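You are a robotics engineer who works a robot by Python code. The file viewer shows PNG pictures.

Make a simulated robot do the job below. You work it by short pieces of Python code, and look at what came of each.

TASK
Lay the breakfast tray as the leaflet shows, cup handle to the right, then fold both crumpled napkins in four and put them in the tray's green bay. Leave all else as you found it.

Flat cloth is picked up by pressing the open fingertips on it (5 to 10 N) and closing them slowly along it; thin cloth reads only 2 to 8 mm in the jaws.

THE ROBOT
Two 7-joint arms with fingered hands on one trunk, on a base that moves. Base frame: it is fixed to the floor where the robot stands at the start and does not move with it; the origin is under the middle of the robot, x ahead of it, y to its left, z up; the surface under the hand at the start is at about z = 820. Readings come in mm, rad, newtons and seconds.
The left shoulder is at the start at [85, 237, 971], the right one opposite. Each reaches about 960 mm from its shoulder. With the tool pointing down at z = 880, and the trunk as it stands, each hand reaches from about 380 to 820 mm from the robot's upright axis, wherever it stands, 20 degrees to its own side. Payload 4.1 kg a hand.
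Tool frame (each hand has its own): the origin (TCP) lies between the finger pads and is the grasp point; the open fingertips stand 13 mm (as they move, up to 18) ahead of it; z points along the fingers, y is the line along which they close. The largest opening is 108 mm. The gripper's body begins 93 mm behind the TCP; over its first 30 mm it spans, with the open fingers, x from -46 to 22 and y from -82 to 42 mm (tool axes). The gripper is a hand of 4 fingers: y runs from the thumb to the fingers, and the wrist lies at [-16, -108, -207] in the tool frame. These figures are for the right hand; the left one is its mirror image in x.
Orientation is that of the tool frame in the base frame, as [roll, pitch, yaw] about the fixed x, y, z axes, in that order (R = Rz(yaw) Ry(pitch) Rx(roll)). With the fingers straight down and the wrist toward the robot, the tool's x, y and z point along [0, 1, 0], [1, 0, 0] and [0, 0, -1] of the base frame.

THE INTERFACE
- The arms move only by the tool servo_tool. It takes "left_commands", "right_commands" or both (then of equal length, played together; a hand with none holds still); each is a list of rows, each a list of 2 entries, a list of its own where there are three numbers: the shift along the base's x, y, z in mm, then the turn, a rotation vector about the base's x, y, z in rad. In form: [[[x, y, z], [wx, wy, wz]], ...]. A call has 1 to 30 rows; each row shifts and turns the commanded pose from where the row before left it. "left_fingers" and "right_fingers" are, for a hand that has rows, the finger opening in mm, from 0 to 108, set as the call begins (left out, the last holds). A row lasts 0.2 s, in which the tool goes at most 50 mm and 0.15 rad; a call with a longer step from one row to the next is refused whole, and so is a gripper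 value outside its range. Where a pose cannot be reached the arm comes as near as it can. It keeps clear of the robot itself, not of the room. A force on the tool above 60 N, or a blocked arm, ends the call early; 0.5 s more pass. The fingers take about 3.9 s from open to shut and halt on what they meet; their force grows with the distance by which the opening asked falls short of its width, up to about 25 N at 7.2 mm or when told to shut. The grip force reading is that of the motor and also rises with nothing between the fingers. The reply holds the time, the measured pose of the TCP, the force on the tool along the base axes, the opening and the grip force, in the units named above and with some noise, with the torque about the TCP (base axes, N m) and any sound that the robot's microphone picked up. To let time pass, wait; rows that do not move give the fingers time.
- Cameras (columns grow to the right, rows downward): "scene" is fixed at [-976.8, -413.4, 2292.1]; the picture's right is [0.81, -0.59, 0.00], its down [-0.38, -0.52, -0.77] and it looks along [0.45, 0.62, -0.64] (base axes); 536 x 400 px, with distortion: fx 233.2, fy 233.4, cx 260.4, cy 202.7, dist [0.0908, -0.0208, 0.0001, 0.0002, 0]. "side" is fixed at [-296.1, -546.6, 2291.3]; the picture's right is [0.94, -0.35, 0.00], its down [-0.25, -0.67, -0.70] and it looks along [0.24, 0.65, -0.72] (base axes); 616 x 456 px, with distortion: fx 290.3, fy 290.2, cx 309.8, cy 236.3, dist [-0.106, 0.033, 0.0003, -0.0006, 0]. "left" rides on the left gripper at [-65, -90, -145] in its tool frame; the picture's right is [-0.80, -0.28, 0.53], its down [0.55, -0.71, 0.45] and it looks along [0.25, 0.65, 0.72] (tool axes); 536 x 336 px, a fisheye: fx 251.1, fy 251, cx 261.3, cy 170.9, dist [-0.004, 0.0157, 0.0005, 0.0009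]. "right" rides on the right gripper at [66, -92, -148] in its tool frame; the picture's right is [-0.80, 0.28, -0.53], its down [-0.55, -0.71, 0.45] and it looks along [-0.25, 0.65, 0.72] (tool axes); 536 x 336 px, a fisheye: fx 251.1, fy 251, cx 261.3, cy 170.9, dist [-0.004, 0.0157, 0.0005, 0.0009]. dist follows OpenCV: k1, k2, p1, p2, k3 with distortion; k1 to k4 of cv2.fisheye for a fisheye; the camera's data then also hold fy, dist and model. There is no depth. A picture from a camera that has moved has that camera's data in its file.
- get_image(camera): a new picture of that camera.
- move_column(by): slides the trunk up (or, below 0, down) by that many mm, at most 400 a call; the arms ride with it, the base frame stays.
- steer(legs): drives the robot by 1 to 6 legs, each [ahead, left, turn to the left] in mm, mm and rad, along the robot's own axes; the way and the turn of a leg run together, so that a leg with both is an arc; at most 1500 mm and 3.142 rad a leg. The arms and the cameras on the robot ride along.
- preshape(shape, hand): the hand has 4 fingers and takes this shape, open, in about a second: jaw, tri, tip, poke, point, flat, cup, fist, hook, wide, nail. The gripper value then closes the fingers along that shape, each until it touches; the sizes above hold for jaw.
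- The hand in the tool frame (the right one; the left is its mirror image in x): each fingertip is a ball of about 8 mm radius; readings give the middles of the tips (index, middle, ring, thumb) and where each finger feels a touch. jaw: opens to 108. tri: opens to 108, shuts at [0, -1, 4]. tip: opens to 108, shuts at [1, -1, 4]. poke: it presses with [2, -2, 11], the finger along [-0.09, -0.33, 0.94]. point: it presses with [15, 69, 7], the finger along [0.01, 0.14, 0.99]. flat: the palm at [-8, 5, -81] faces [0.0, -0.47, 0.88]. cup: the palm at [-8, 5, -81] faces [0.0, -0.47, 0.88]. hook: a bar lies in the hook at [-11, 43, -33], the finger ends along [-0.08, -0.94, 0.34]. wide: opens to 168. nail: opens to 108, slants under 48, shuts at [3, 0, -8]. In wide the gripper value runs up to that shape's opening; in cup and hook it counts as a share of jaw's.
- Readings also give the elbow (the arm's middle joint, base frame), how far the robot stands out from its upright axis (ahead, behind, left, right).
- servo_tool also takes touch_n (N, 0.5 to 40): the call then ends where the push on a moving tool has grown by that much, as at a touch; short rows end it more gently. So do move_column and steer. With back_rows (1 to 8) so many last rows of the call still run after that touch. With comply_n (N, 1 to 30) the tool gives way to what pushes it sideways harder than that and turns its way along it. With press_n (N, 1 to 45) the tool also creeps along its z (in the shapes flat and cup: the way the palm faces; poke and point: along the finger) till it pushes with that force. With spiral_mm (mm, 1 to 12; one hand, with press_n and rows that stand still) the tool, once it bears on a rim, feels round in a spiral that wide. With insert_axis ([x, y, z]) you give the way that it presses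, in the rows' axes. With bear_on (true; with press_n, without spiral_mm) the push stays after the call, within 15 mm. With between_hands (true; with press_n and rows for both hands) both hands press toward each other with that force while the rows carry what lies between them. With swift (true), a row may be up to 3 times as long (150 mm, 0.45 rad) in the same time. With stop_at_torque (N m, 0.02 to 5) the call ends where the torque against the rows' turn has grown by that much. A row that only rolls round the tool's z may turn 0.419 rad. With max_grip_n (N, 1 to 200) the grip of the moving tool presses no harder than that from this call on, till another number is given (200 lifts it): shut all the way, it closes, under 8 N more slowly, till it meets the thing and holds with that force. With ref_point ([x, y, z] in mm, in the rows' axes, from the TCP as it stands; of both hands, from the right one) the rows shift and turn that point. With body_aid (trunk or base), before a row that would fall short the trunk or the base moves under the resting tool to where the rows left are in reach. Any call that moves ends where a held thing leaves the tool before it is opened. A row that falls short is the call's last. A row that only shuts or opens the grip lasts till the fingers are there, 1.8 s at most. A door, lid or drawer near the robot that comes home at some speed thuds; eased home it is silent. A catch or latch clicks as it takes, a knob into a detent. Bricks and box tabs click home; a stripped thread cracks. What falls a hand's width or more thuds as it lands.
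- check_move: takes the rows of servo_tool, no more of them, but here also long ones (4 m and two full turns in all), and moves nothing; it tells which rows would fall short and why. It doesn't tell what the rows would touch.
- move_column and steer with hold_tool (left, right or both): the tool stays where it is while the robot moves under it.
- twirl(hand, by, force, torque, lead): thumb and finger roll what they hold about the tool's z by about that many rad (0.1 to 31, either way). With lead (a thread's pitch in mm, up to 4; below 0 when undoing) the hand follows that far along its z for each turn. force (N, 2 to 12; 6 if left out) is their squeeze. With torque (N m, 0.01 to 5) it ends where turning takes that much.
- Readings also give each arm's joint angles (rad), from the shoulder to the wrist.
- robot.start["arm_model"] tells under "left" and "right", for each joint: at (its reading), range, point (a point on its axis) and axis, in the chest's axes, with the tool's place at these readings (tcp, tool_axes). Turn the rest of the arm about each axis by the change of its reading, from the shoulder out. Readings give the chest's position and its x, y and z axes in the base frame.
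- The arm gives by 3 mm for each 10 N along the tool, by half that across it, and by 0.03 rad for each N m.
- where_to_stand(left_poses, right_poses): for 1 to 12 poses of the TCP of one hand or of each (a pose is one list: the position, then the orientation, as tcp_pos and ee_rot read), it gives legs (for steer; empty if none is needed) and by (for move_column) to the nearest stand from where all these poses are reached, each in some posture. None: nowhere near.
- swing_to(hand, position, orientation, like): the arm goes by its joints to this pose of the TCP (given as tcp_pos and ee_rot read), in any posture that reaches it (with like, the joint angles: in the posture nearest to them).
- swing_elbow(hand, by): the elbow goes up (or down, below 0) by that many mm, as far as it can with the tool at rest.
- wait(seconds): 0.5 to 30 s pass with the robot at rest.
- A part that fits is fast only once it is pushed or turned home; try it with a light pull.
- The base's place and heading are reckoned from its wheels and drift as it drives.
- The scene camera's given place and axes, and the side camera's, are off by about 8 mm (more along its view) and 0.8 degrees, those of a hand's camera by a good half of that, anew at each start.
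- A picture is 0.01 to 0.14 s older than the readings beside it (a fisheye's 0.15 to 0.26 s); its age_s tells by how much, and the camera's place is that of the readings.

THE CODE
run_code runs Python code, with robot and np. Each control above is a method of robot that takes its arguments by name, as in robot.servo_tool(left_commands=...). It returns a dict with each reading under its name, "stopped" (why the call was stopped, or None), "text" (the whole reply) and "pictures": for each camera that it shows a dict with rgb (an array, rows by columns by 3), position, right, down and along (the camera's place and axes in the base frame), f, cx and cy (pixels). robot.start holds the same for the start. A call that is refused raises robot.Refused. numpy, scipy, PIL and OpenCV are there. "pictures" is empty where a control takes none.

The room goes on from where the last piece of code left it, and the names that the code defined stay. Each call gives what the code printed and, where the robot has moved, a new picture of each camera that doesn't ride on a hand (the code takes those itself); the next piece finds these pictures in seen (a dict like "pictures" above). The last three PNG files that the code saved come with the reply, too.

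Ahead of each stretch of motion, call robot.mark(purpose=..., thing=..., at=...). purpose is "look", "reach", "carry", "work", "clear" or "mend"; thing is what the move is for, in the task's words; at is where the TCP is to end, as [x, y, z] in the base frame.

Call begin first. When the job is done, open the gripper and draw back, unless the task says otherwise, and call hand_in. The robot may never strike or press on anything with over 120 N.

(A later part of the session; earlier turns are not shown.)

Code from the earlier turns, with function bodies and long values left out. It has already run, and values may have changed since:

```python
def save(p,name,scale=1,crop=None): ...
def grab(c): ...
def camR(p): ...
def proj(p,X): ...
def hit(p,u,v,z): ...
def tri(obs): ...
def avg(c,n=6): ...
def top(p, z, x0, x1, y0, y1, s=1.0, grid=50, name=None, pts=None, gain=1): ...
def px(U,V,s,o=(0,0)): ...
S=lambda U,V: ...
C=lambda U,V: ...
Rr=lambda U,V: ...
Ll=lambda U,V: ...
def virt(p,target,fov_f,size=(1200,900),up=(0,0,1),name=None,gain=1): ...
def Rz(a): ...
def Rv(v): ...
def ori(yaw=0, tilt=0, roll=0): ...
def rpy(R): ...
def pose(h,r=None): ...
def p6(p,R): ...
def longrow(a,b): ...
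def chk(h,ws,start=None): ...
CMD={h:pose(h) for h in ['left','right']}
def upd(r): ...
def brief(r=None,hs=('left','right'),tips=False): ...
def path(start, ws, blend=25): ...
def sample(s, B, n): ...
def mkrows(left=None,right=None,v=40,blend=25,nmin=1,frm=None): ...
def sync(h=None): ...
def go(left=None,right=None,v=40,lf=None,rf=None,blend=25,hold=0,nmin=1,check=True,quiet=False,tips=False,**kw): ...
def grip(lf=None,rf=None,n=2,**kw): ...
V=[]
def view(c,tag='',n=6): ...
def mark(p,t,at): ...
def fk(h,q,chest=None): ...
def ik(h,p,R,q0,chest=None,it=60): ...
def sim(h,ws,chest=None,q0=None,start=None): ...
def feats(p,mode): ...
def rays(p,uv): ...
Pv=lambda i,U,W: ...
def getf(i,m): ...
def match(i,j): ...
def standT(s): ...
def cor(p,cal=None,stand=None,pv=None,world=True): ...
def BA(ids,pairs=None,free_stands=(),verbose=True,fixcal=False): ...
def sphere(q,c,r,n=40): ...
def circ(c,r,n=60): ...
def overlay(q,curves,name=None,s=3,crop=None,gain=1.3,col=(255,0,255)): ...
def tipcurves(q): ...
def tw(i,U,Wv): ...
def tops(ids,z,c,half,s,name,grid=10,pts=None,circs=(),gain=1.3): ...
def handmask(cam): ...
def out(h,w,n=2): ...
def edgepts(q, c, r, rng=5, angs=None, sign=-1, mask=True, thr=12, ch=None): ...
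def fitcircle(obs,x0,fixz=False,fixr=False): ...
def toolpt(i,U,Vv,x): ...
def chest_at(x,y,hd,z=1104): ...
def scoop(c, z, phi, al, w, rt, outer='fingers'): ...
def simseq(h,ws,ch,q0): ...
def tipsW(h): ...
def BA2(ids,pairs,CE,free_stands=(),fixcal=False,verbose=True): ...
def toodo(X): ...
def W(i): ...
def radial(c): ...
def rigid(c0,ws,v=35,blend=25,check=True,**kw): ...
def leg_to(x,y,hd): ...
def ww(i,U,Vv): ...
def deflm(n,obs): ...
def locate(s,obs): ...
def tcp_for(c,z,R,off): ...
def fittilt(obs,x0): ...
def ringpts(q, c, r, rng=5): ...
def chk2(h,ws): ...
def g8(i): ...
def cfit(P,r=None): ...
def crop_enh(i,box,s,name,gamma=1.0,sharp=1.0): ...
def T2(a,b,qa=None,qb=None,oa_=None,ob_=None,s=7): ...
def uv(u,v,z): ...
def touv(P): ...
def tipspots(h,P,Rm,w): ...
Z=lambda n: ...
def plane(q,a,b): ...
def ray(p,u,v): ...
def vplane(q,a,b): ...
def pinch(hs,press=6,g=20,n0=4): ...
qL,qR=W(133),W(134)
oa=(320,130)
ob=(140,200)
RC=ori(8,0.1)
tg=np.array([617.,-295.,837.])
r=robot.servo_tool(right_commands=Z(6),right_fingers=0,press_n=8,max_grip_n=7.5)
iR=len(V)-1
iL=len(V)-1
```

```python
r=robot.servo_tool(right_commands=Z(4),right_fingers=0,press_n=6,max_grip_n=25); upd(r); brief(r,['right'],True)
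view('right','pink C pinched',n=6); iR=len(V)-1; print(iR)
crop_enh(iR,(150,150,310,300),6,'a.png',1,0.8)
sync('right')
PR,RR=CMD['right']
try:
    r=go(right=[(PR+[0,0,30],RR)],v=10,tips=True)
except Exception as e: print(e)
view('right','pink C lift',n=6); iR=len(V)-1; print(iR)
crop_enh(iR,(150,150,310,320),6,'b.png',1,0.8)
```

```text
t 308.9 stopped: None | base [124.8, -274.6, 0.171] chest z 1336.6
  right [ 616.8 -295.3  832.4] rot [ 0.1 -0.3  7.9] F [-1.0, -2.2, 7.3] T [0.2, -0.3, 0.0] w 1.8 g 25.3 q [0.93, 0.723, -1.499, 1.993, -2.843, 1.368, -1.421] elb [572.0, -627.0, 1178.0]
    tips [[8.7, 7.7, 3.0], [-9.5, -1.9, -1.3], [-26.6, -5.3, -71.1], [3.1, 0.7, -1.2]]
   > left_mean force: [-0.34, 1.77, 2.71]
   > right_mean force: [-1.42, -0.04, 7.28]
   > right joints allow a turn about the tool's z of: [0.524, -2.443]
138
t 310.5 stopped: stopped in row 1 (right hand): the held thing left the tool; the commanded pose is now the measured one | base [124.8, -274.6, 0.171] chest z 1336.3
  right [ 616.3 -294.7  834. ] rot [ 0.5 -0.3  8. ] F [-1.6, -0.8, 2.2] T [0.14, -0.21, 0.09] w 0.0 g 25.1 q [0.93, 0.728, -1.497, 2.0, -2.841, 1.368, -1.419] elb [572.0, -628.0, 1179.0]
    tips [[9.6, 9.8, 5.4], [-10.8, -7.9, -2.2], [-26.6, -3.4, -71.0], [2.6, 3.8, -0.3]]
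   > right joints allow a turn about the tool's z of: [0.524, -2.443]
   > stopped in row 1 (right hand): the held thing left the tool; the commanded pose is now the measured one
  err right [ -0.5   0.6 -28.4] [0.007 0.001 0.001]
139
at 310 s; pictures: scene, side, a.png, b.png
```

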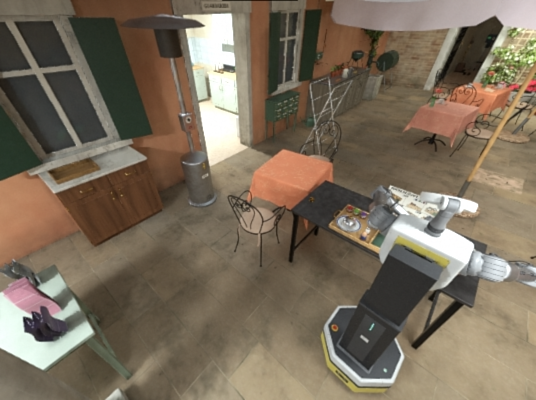

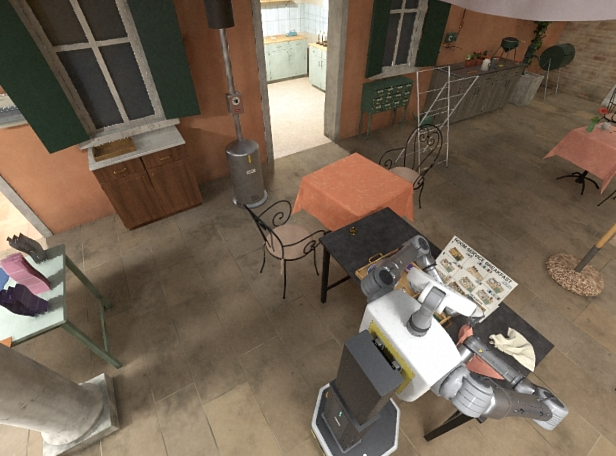

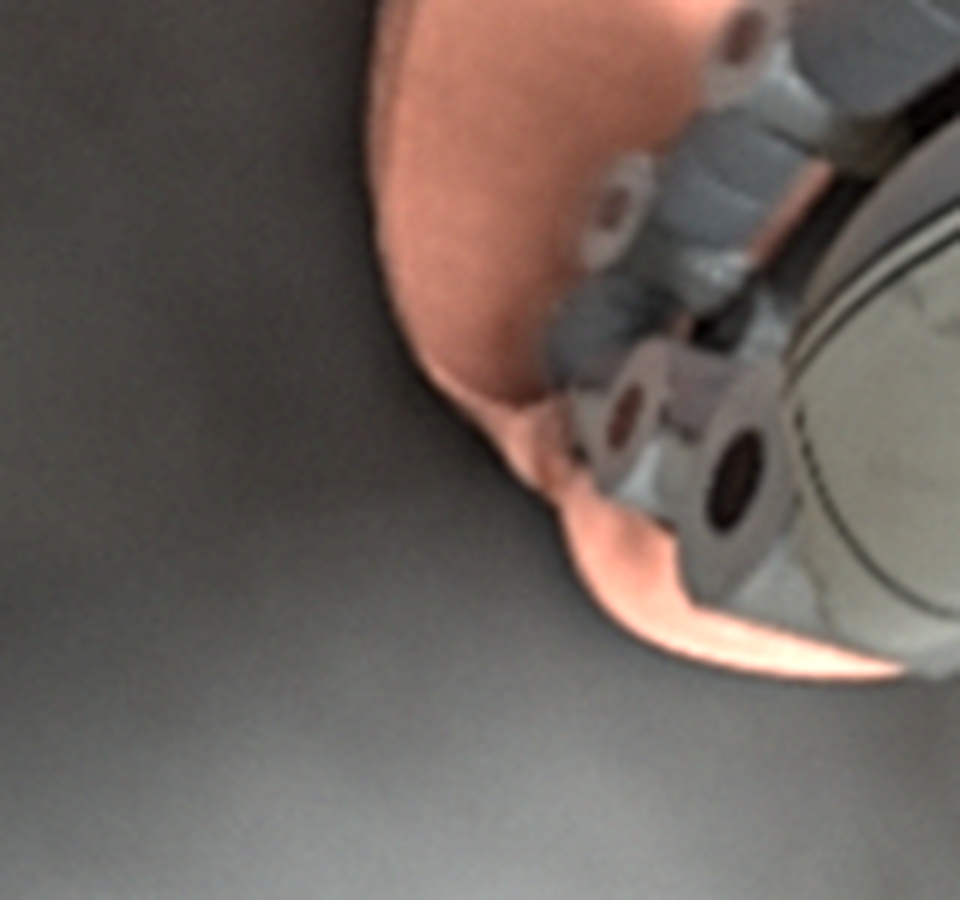

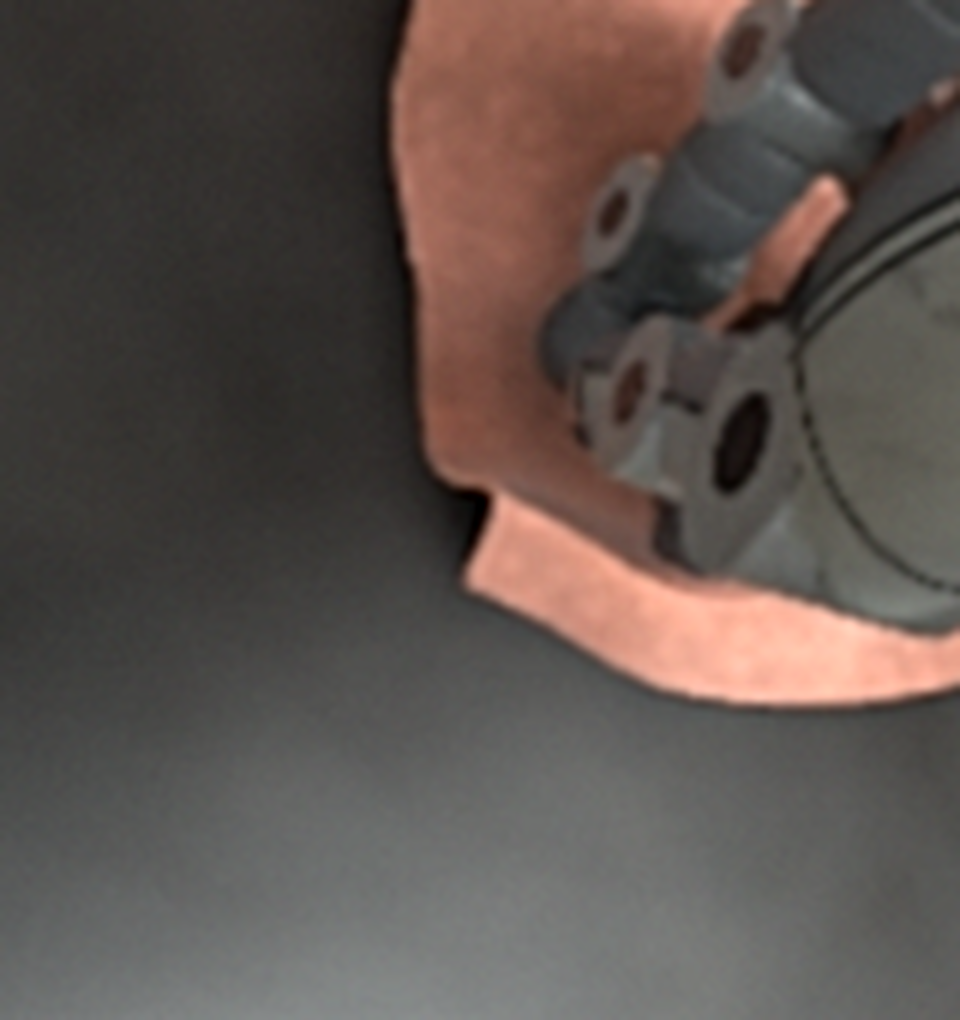

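```python
sync('right')
mark('mend','pink napkin',[630,-300,833])
RC=ori(0,0.0)
r=go(right=[(np.array([618,-295,850.]),ori(8,0)),(np.array([632,-300,866.]),RC)],v=12,blend=8)
r=out('right',62,2)
view('left','pink C kink',n=12); iL=len(V)-1
view('right','pink C kink',n=12); iR=len(V)-1; print(iL,iR)
crop_enh(iL,(340,150,520,310),5,'a.png',1,0.8)
crop_enh(iR,(140,170,320,330),6,'b.png',1,0.8)
top(W(iR),823,570,710,-380,-230,s=6,grid=10,name='c.png',gain=1.2)
```

```text
t 312.4 stopped: None | base [124.8, -274.6, 0.171] chest z 1336.5
  right [ 631.3 -299.8  866.6] rot [-0.   0.2  0.1] F [-0.3, -0.3, -1.6] T [0.03, -0.16, 0.04] w 2.4 g 3.2 q [0.965, 0.735, -1.435, 2.018, -2.749, 1.487, -1.367] elb [580.0, -625.0, 1192.0]
   > right joints allow a turn about the tool's z of: [0.175, -2.618]
  err right [-0.7  0.2  0.6] [-0.     0.004  0.002]
140 141
at 314 s; pictures: scene, side, a.png, b.png, c.png
```

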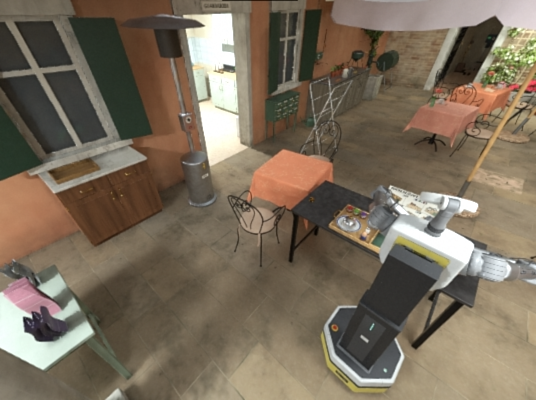

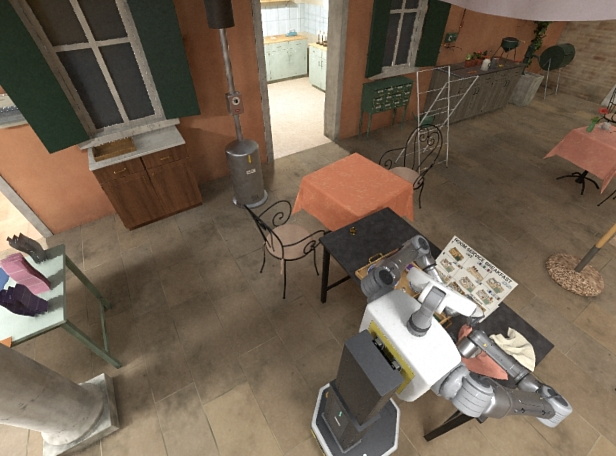

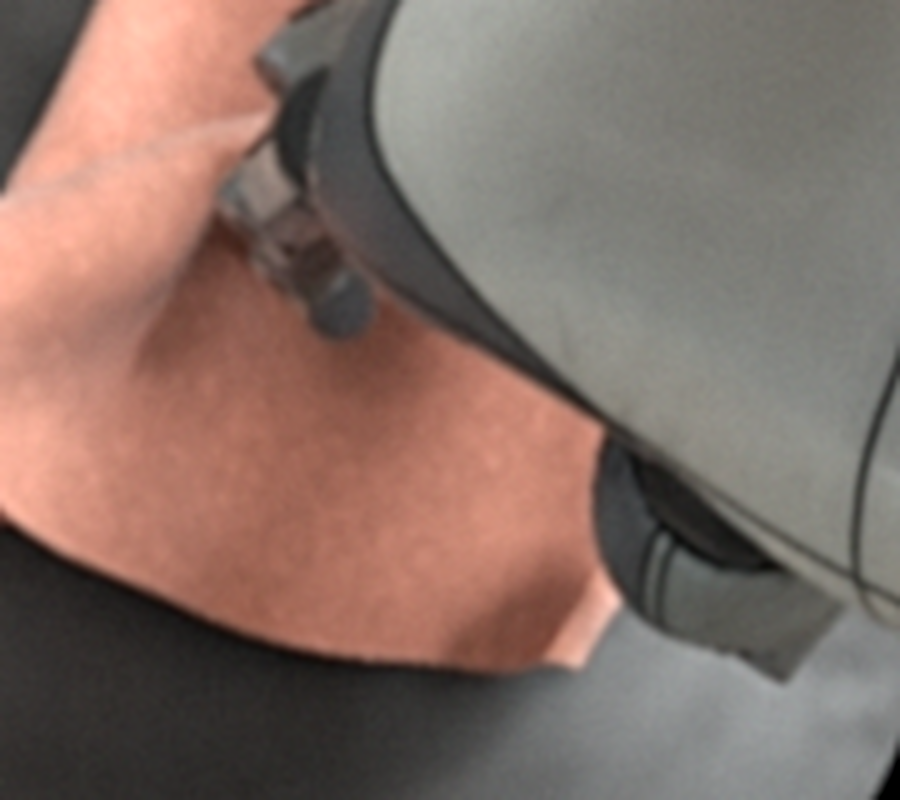

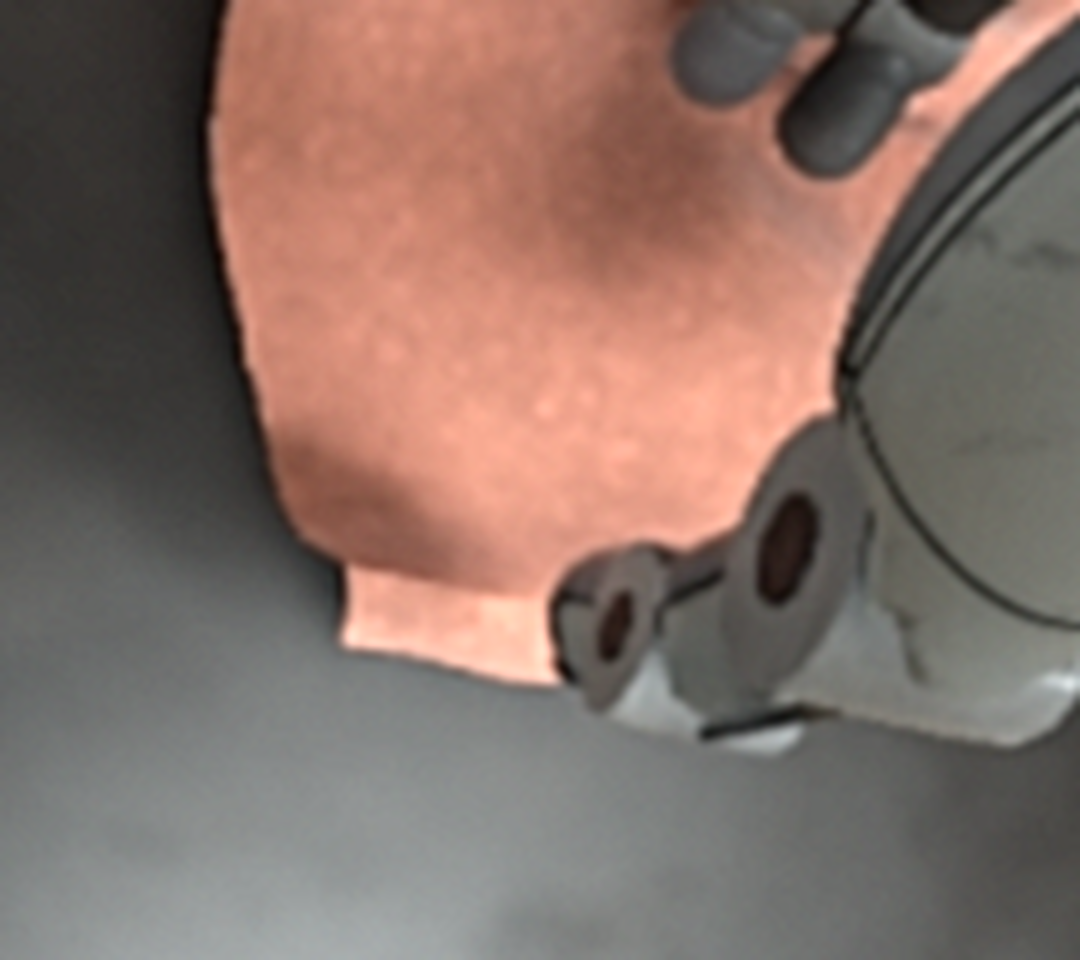

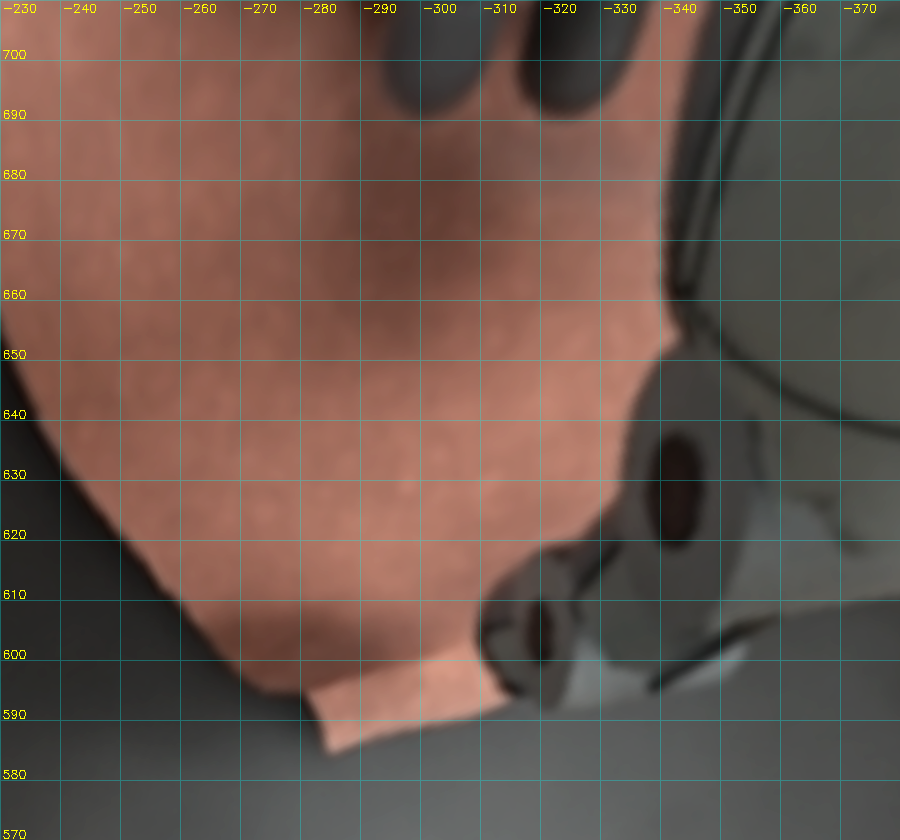

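```python
RC=ori(-4,0.2)
tg=np.array([638.,-296.,837.])
r=go(right=[(tg,RC)],v=12,rf=58)
r=robot.servo_tool(right_commands=Z(6),press_n=7); upd(r); brief(r,['right'],True)
r=robot.servo_tool(right_commands=Z(3),right_fingers=36,press_n=7,max_grip_n=15); upd(r); brief(r,['right'],True)
view('right','pink C half',n=6); iR=len(V)-1; print(iR)
crop_enh(iR,(130,130,310,310),6,'b.png',1,0.8)
view('left','pink C half',n=6); iL=len(V)-1
crop_enh(iL,(340,150,520,310),5,'a.png',1,0.8)
```

```text
t 315.8 stopped: None | base [124.8, -274.6, 0.171] chest z 1336.5
  right [ 637.2 -295.7  836.9] rot [-0.1 -0.4 -4. ] F [-0.1, 0.0, -1.2] T [0.17, -0.16, 0.13] w 58.2 g 0.1 q [0.927, 0.679, -1.443, 1.93, -2.798, 1.494, -1.318] elb [574.0, -612.0, 1171.0]
   > right joints allow a turn about the tool's z of: [0.0, -2.618]
  err right [-0.8  0.3 -0.1] [-0.002 -0.003  0.   ]
t 317.6 stopped: None | base [124.8, -274.6, 0.171] chest z 1336.6
  right [ 638.1 -295.7  833.3] rot [ 0.  -0.5 -4. ] F [1.2, -0.3, 7.0] T [0.11, 0.08, 0.11] w 58.5 g 0.0 q [0.923, 0.675, -1.447, 1.918, -2.803, 1.485, -1.318] elb [573.0, -611.0, 1169.0]
    tips [[8.8, 37.0, 5.0], [-8.8, 37.2, 3.5], [-27.4, -7.5, -59.0], [-4.0, -37.0, 3.3]]
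   > left_mean force: [0.56, 1.6, 1.64]
   > right_mean force: [1.0, -0.22, 5.05]
   > right joints allow a turn about the tool's z of: [0.175, -2.618]
t 319.5 stopped: None | base [124.8, -274.6, 0.171] chest z 1336.6
  right [ 638.5 -295.5  832.2] rot [ 0.  -0.7 -4. ] F [1.9, 0.0, 7.7] T [0.02, 0.01, 0.01] w 25.1 g 1.2 q [0.922, 0.674, -1.449, 1.916, -2.808, 1.485, -1.316] elb [573.0, -611.0, 1168.0]
    tips [[8.6, 17.6, 2.4], [-10.0, 18.0, 3.1], [-27.5, -6.7, -66.9], [-0.3, -16.0, 0.8]]
   > left_mean force: [0.55, 0.67, 2.16]
   > right_mean force: [2.06, 0.48, 4.69]
   > right joints allow a turn about the tool's z of: [0.175, -2.618]
142
at 319 s; pictures: scene, side, b.png, a.png
```

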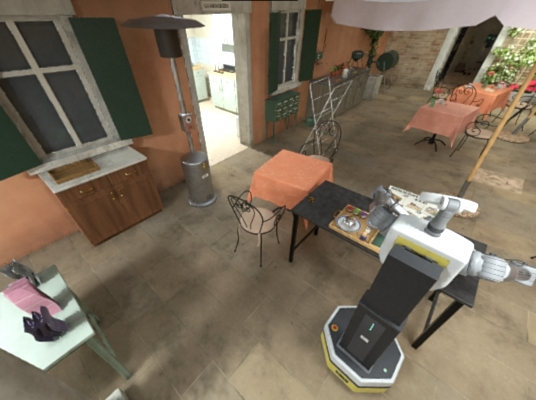

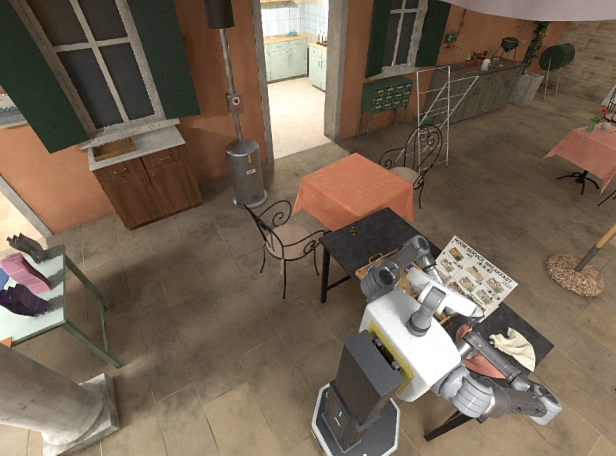

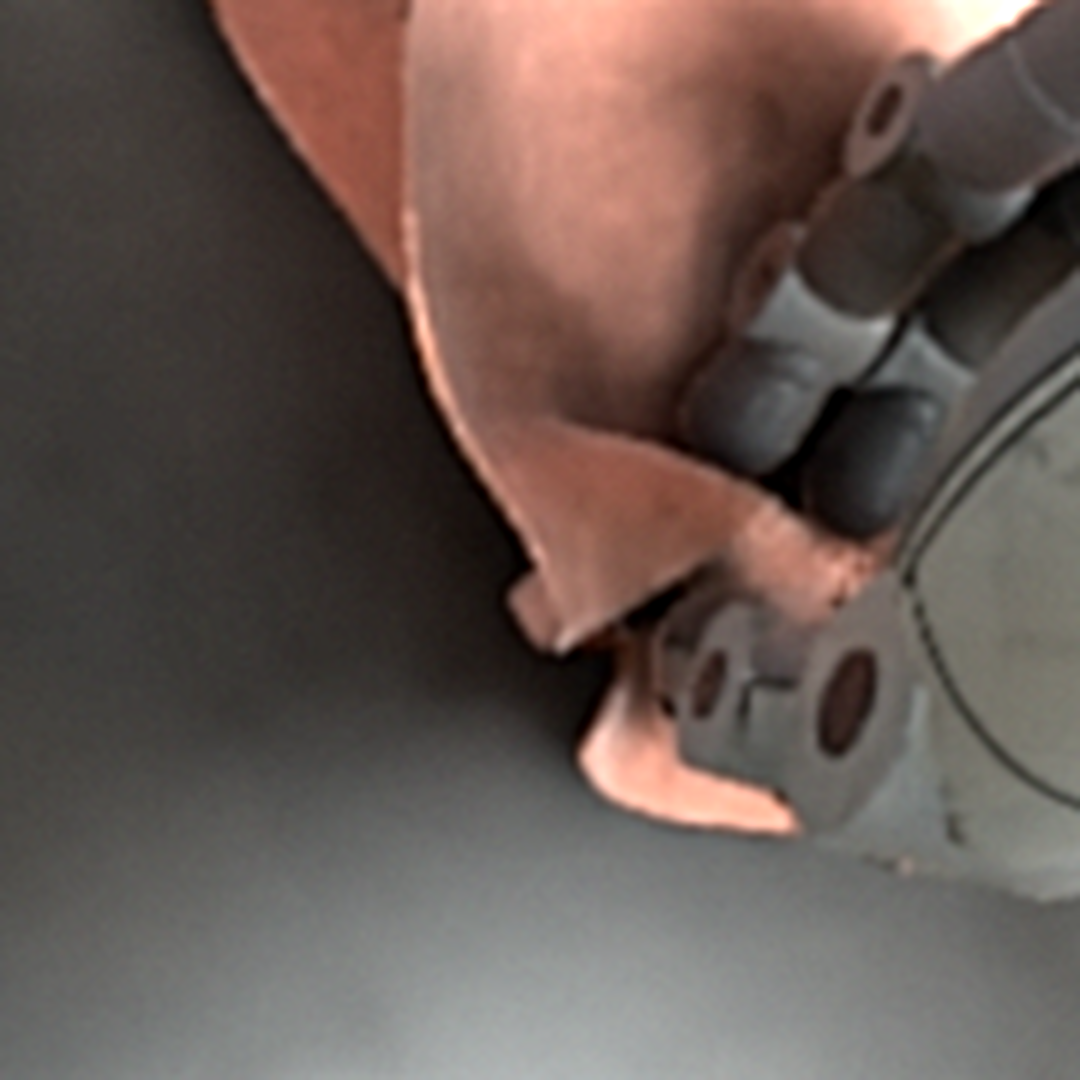

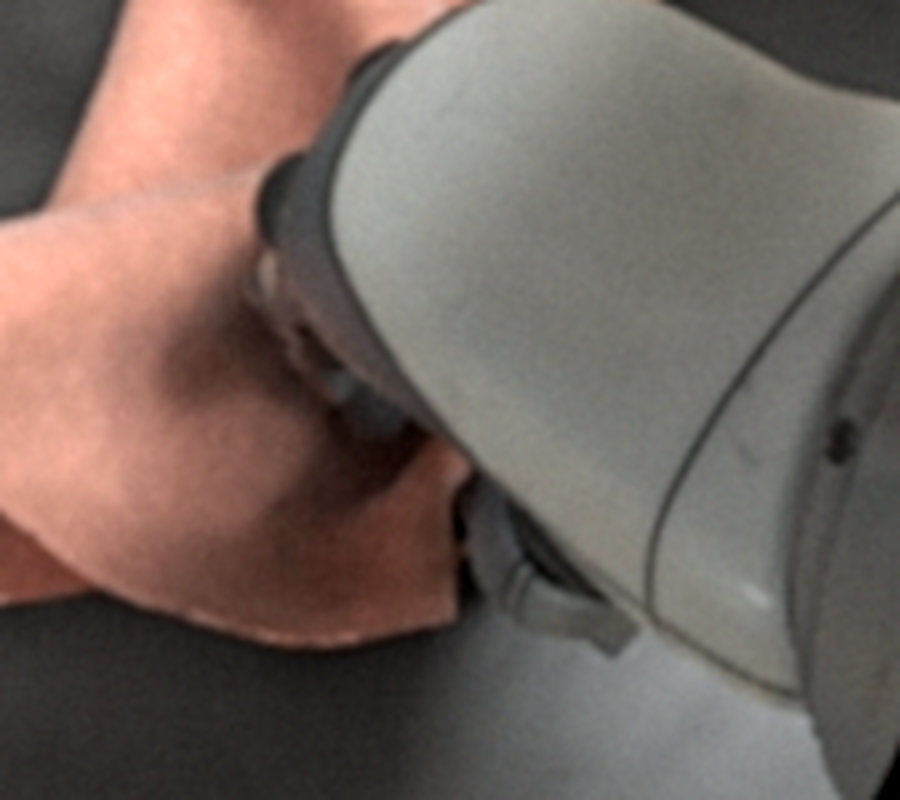

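```python
r=robot.servo_tool(right_commands=Z(4),right_fingers=0,press_n=6,max_grip_n=14); upd(r); brief(r,['right'],True)
view('right','pink C pinched',n=6); iR=len(V)-1; print(iR)
crop_enh(iR,(130,130,310,310),6,'a.png',1,0.8)
sync('right')
PR,RR=CMD['right']
try:
    r=go(right=[(PR+[0,0,35],RR)],v=10,tips=True)
except Exception as e: print(e)
view('right','pink C lift',n=6); iR=len(V)-1; print(iR)
crop_enh(iR,(130,130,310,310),6,'b.png',1,0.8)
```

```text
t 321.0 stopped: None | base [124.8, -274.6, 0.171] chest z 1336.6
  right [ 638.8 -295.5  832.3] rot [ 0.  -0.7 -4. ] F [1.7, -0.1, 7.2] T [-0.01, -0.13, -0.01] w 9.6 g 13.9 q [0.922, 0.674, -1.449, 1.916, -2.808, 1.484, -1.316] elb [573.0, -611.0, 1168.0]
    tips [[8.9, 9.2, 2.4], [-9.8, 7.9, 1.5], [-26.6, -4.2, -70.4], [2.0, -4.3, 0.6]]
   > left_mean force: [-0.07, 0.03, 2.44]
   > right_mean force: [1.72, 0.48, 5.74]
   > right joints allow a turn about the tool's z of: [0.175, -2.618]
144
t 322.7 stopped: None | base [124.8, -274.6, 0.171] chest z 1336.5
  right [ 637.6 -295.3  863.4] rot [-0.1 -0.4 -4. ] F [0.5, 0.9, -0.6] T [-0.14, -0.06, 0.03] w 7.2 g 13.8 q [0.963, 0.7, -1.426, 1.983, -2.752, 1.532, -1.321] elb [581.0, -614.0, 1186.0]
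    tips [[8.9, 9.2, 2.4], [-10.1, 6.8, 2.5], [-26.6, -4.2, -70.4], [2.5, -3.7, 1.6]]
   > right joints allow a turn about the tool's z of: [0.0, -2.618]
  err right [-1.2  0.2 -3.9] [-0.002  0.006 -0.   ]
145
at 323 s; pictures: scene, side, a.png, b.png
```

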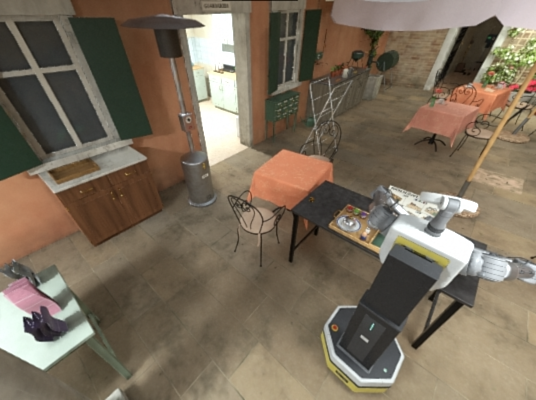

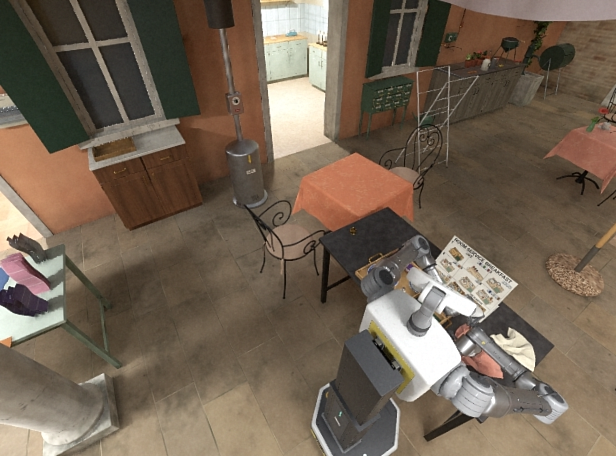

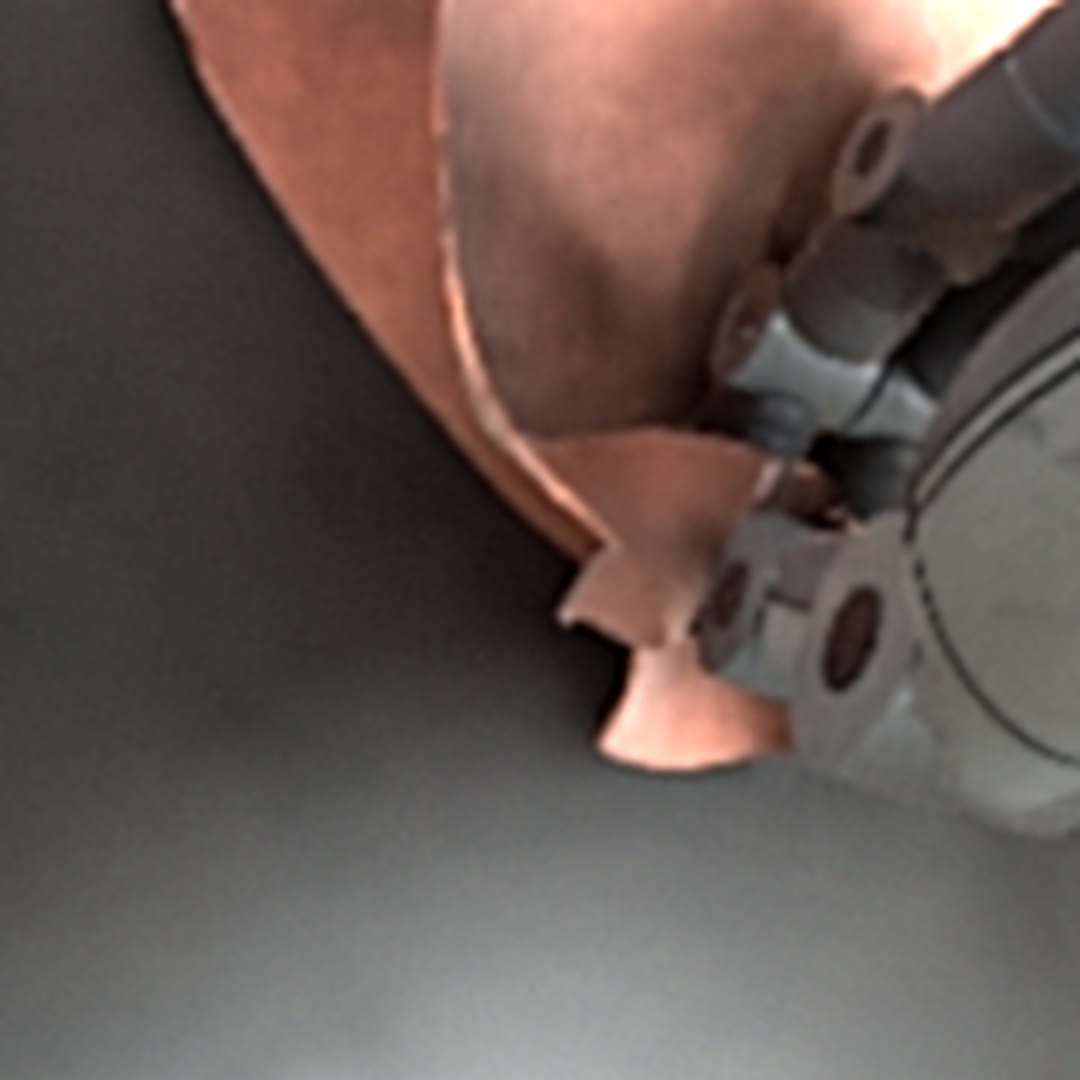

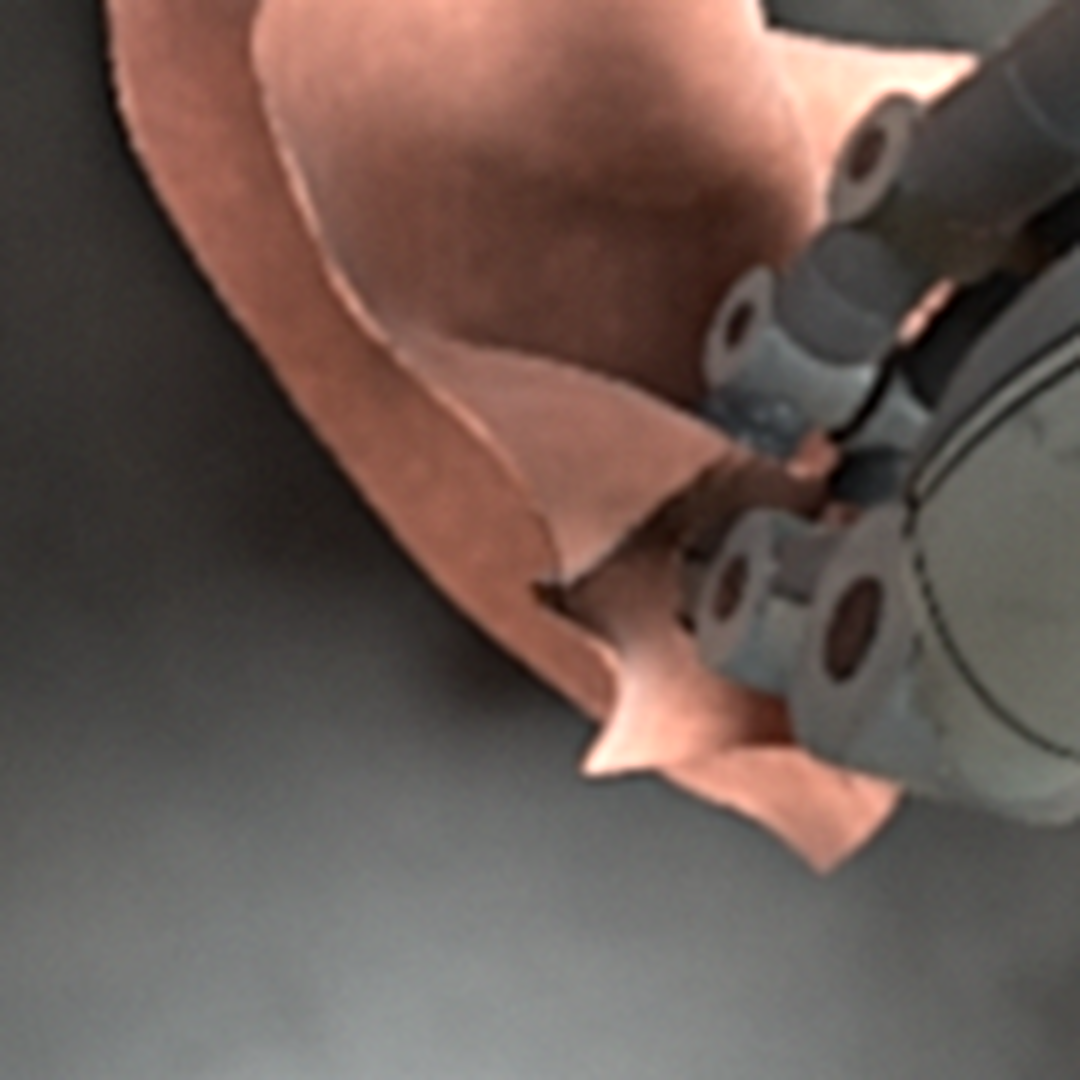

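```python
mark('work','pink napkin',list(uv(260,100,1160)))
r=go(left=[(uv(250,335,1010),ori(-8))],right=[(uv(190,170,950),ori(8)),(uv(210,135,1000),ori(14))],v=22,tips=True)
view('left','pink lift2',n=6); iL=len(V)-1
view('right','pink lift2',n=6); iR=len(V)-1; print(iL,iR)
save(V[iL],'a.png',2.2); save(V[iR],'b.png',2.2)
```

```text
t 326.3 stopped: None | base [124.8, -274.6, 0.171] chest z 1336.5
  left [ 706.6 -199.  1007.9] rot [ 0.5  0.1 -7.9] F [-1.3, 0.7, 2.4] T [-0.03, 0.01, -0.1] w 0.0 g 19.7 q [1.33, 0.639, -1.646, 2.042, 0.565, -1.223, 1.648] elb [510.0, 152.0, 1295.0]
    tips [[-10.2, 3.5, 5.3], [10.7, -5.2, 0.2], [27.1, -4.4, -71.0], [-2.4, -3.2, 4.6]]
  right [ 708.5 -404.1  996.4] rot [ 0.1  0.4 14. ] F [-1.0, 1.9, -2.2] T [-0.15, -0.25, -0.1] w 5.2 g 13.8 q [1.176, 1.211, -1.405, 2.084, -2.381, 1.04, -1.808] elb [544.0, -744.0, 1343.0]
    tips [[9.4, 8.9, 5.3], [-10.2, 7.4, 2.6], [-26.6, -4.2, -70.4], [2.5, -3.7, 1.6]]
   > left joints allow a turn about the tool's z of: [1.047, -1.571]
   > right joints allow a turn about the tool's z of: [5.411, -0.524]
  err left [ 0.9  0.1 -2.1] [0.009 0.    0.002]
  err right [-1.1 -1.  -3.6] [ 0.     0.007 -0.   ]
146 147
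at 326 s; pictures: scene, side, a.png, b.png
```

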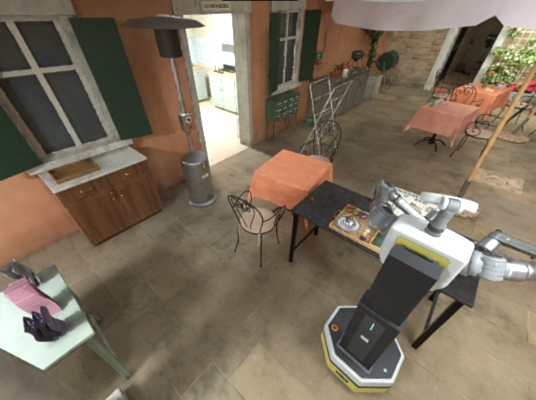

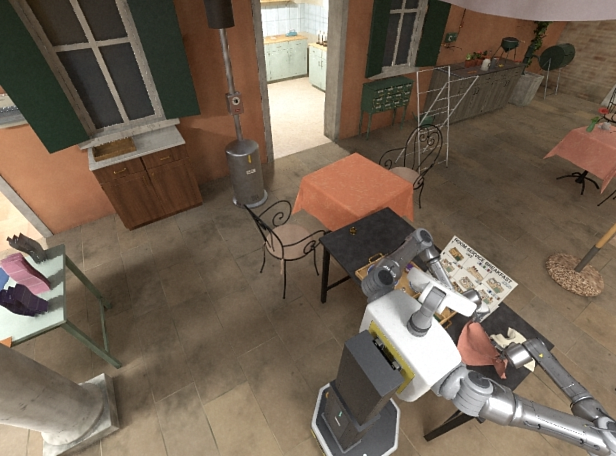

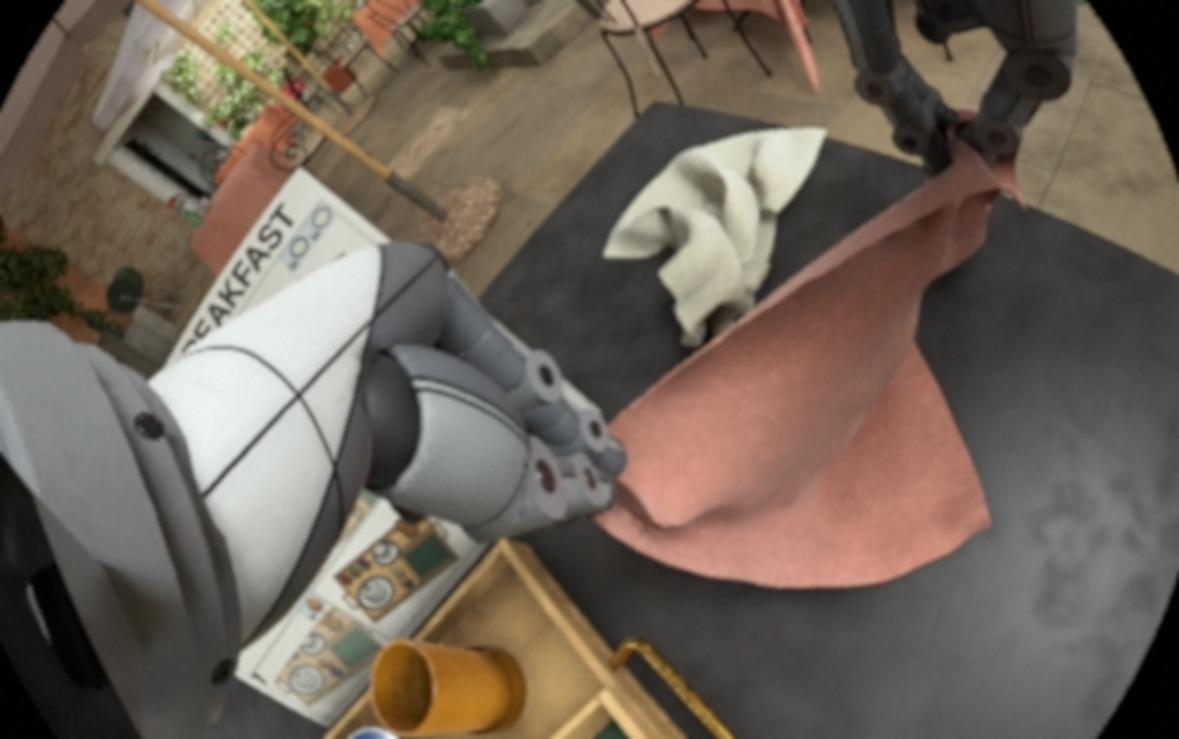

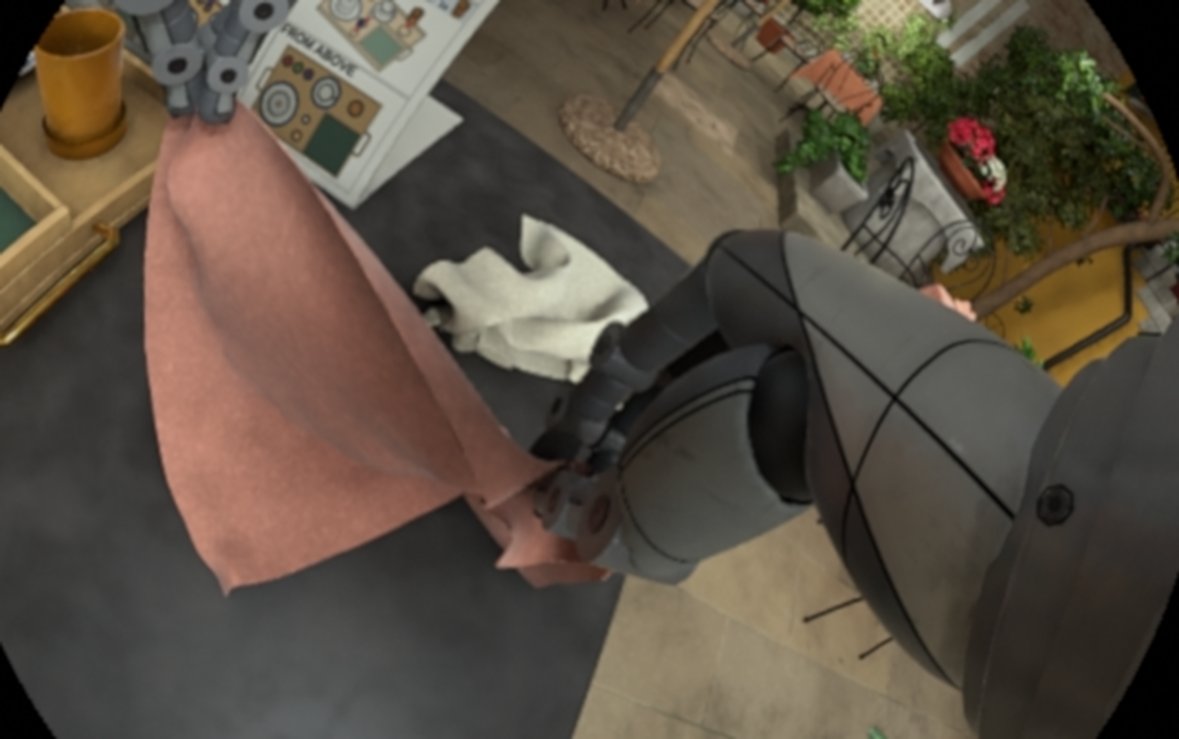

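```python
r=go(left=[(uv(290,322,1155),ori(-5))],right=[(uv(290,104,1155),ori(24))],v=25,hold=3,tips=True)
view('left','pink hang2',n=6); iL=len(V)-1
view('right','pink hang2',n=6); iR=len(V)-1; print(iL,iR)
view('side','pink hang2',n=8); iS=len(V)-1
save(V[iL],'a.png',2.2); save(V[iR],'b.png',2.2); crop_enh(iS,(420,270,580,410),6,'c.png',1,0.8)
```

```text
t 329.4 stopped: None | base [124.8, -274.6, 0.171] chest z 1336.7
  left [ 748.7 -203.8 1153.4] rot [ 0.5  0.3 -5.3] F [0.0, -0.6, 0.0] T [-0.04, 0.07, -0.08] w 0.0 g 20.0 q [1.578, 0.691, -1.487, 2.021, 0.93, -1.278, 1.543] elb [519.0, 141.0, 1397.0]
    tips [[-10.2, 3.5, 5.3], [10.7, -5.2, 0.2], [27.1, -4.4, -71.0], [-2.4, -3.2, 4.6]]
  right [ 793.5 -416.4 1151.6] rot [ 0.2  0.8 23.8] F [-1.3, 2.2, -0.9] T [-0.12, -0.2, -0.03] w 5.2 g 14.0 q [1.407, 1.326, -1.347, 1.805, -1.796, 0.929, -2.475] elb [528.0, -754.0, 1418.0]
    tips [[9.4, 8.9, 5.3], [-10.2, 7.4, 2.6], [-26.6, -4.2, -70.4], [2.5, -3.7, 1.6]]
   > left_mean force: [-0.16, -0.42, 0.0]
   > right_mean force: [-1.27, 2.21, -0.97]
   > left joints allow a turn about the tool's z of: [3.84, -2.269]
   > right joints allow a turn about the tool's z of: [5.934, -0.175]
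  err left [ 1.1 -0.6 -1.6] [ 0.009  0.005 -0.006]
  err right [-0.9 -0.2 -3.4] [-0.002  0.014 -0.004]
148 149
at 330 s; pictures: scene, side, a.png, b.png, c.png
```

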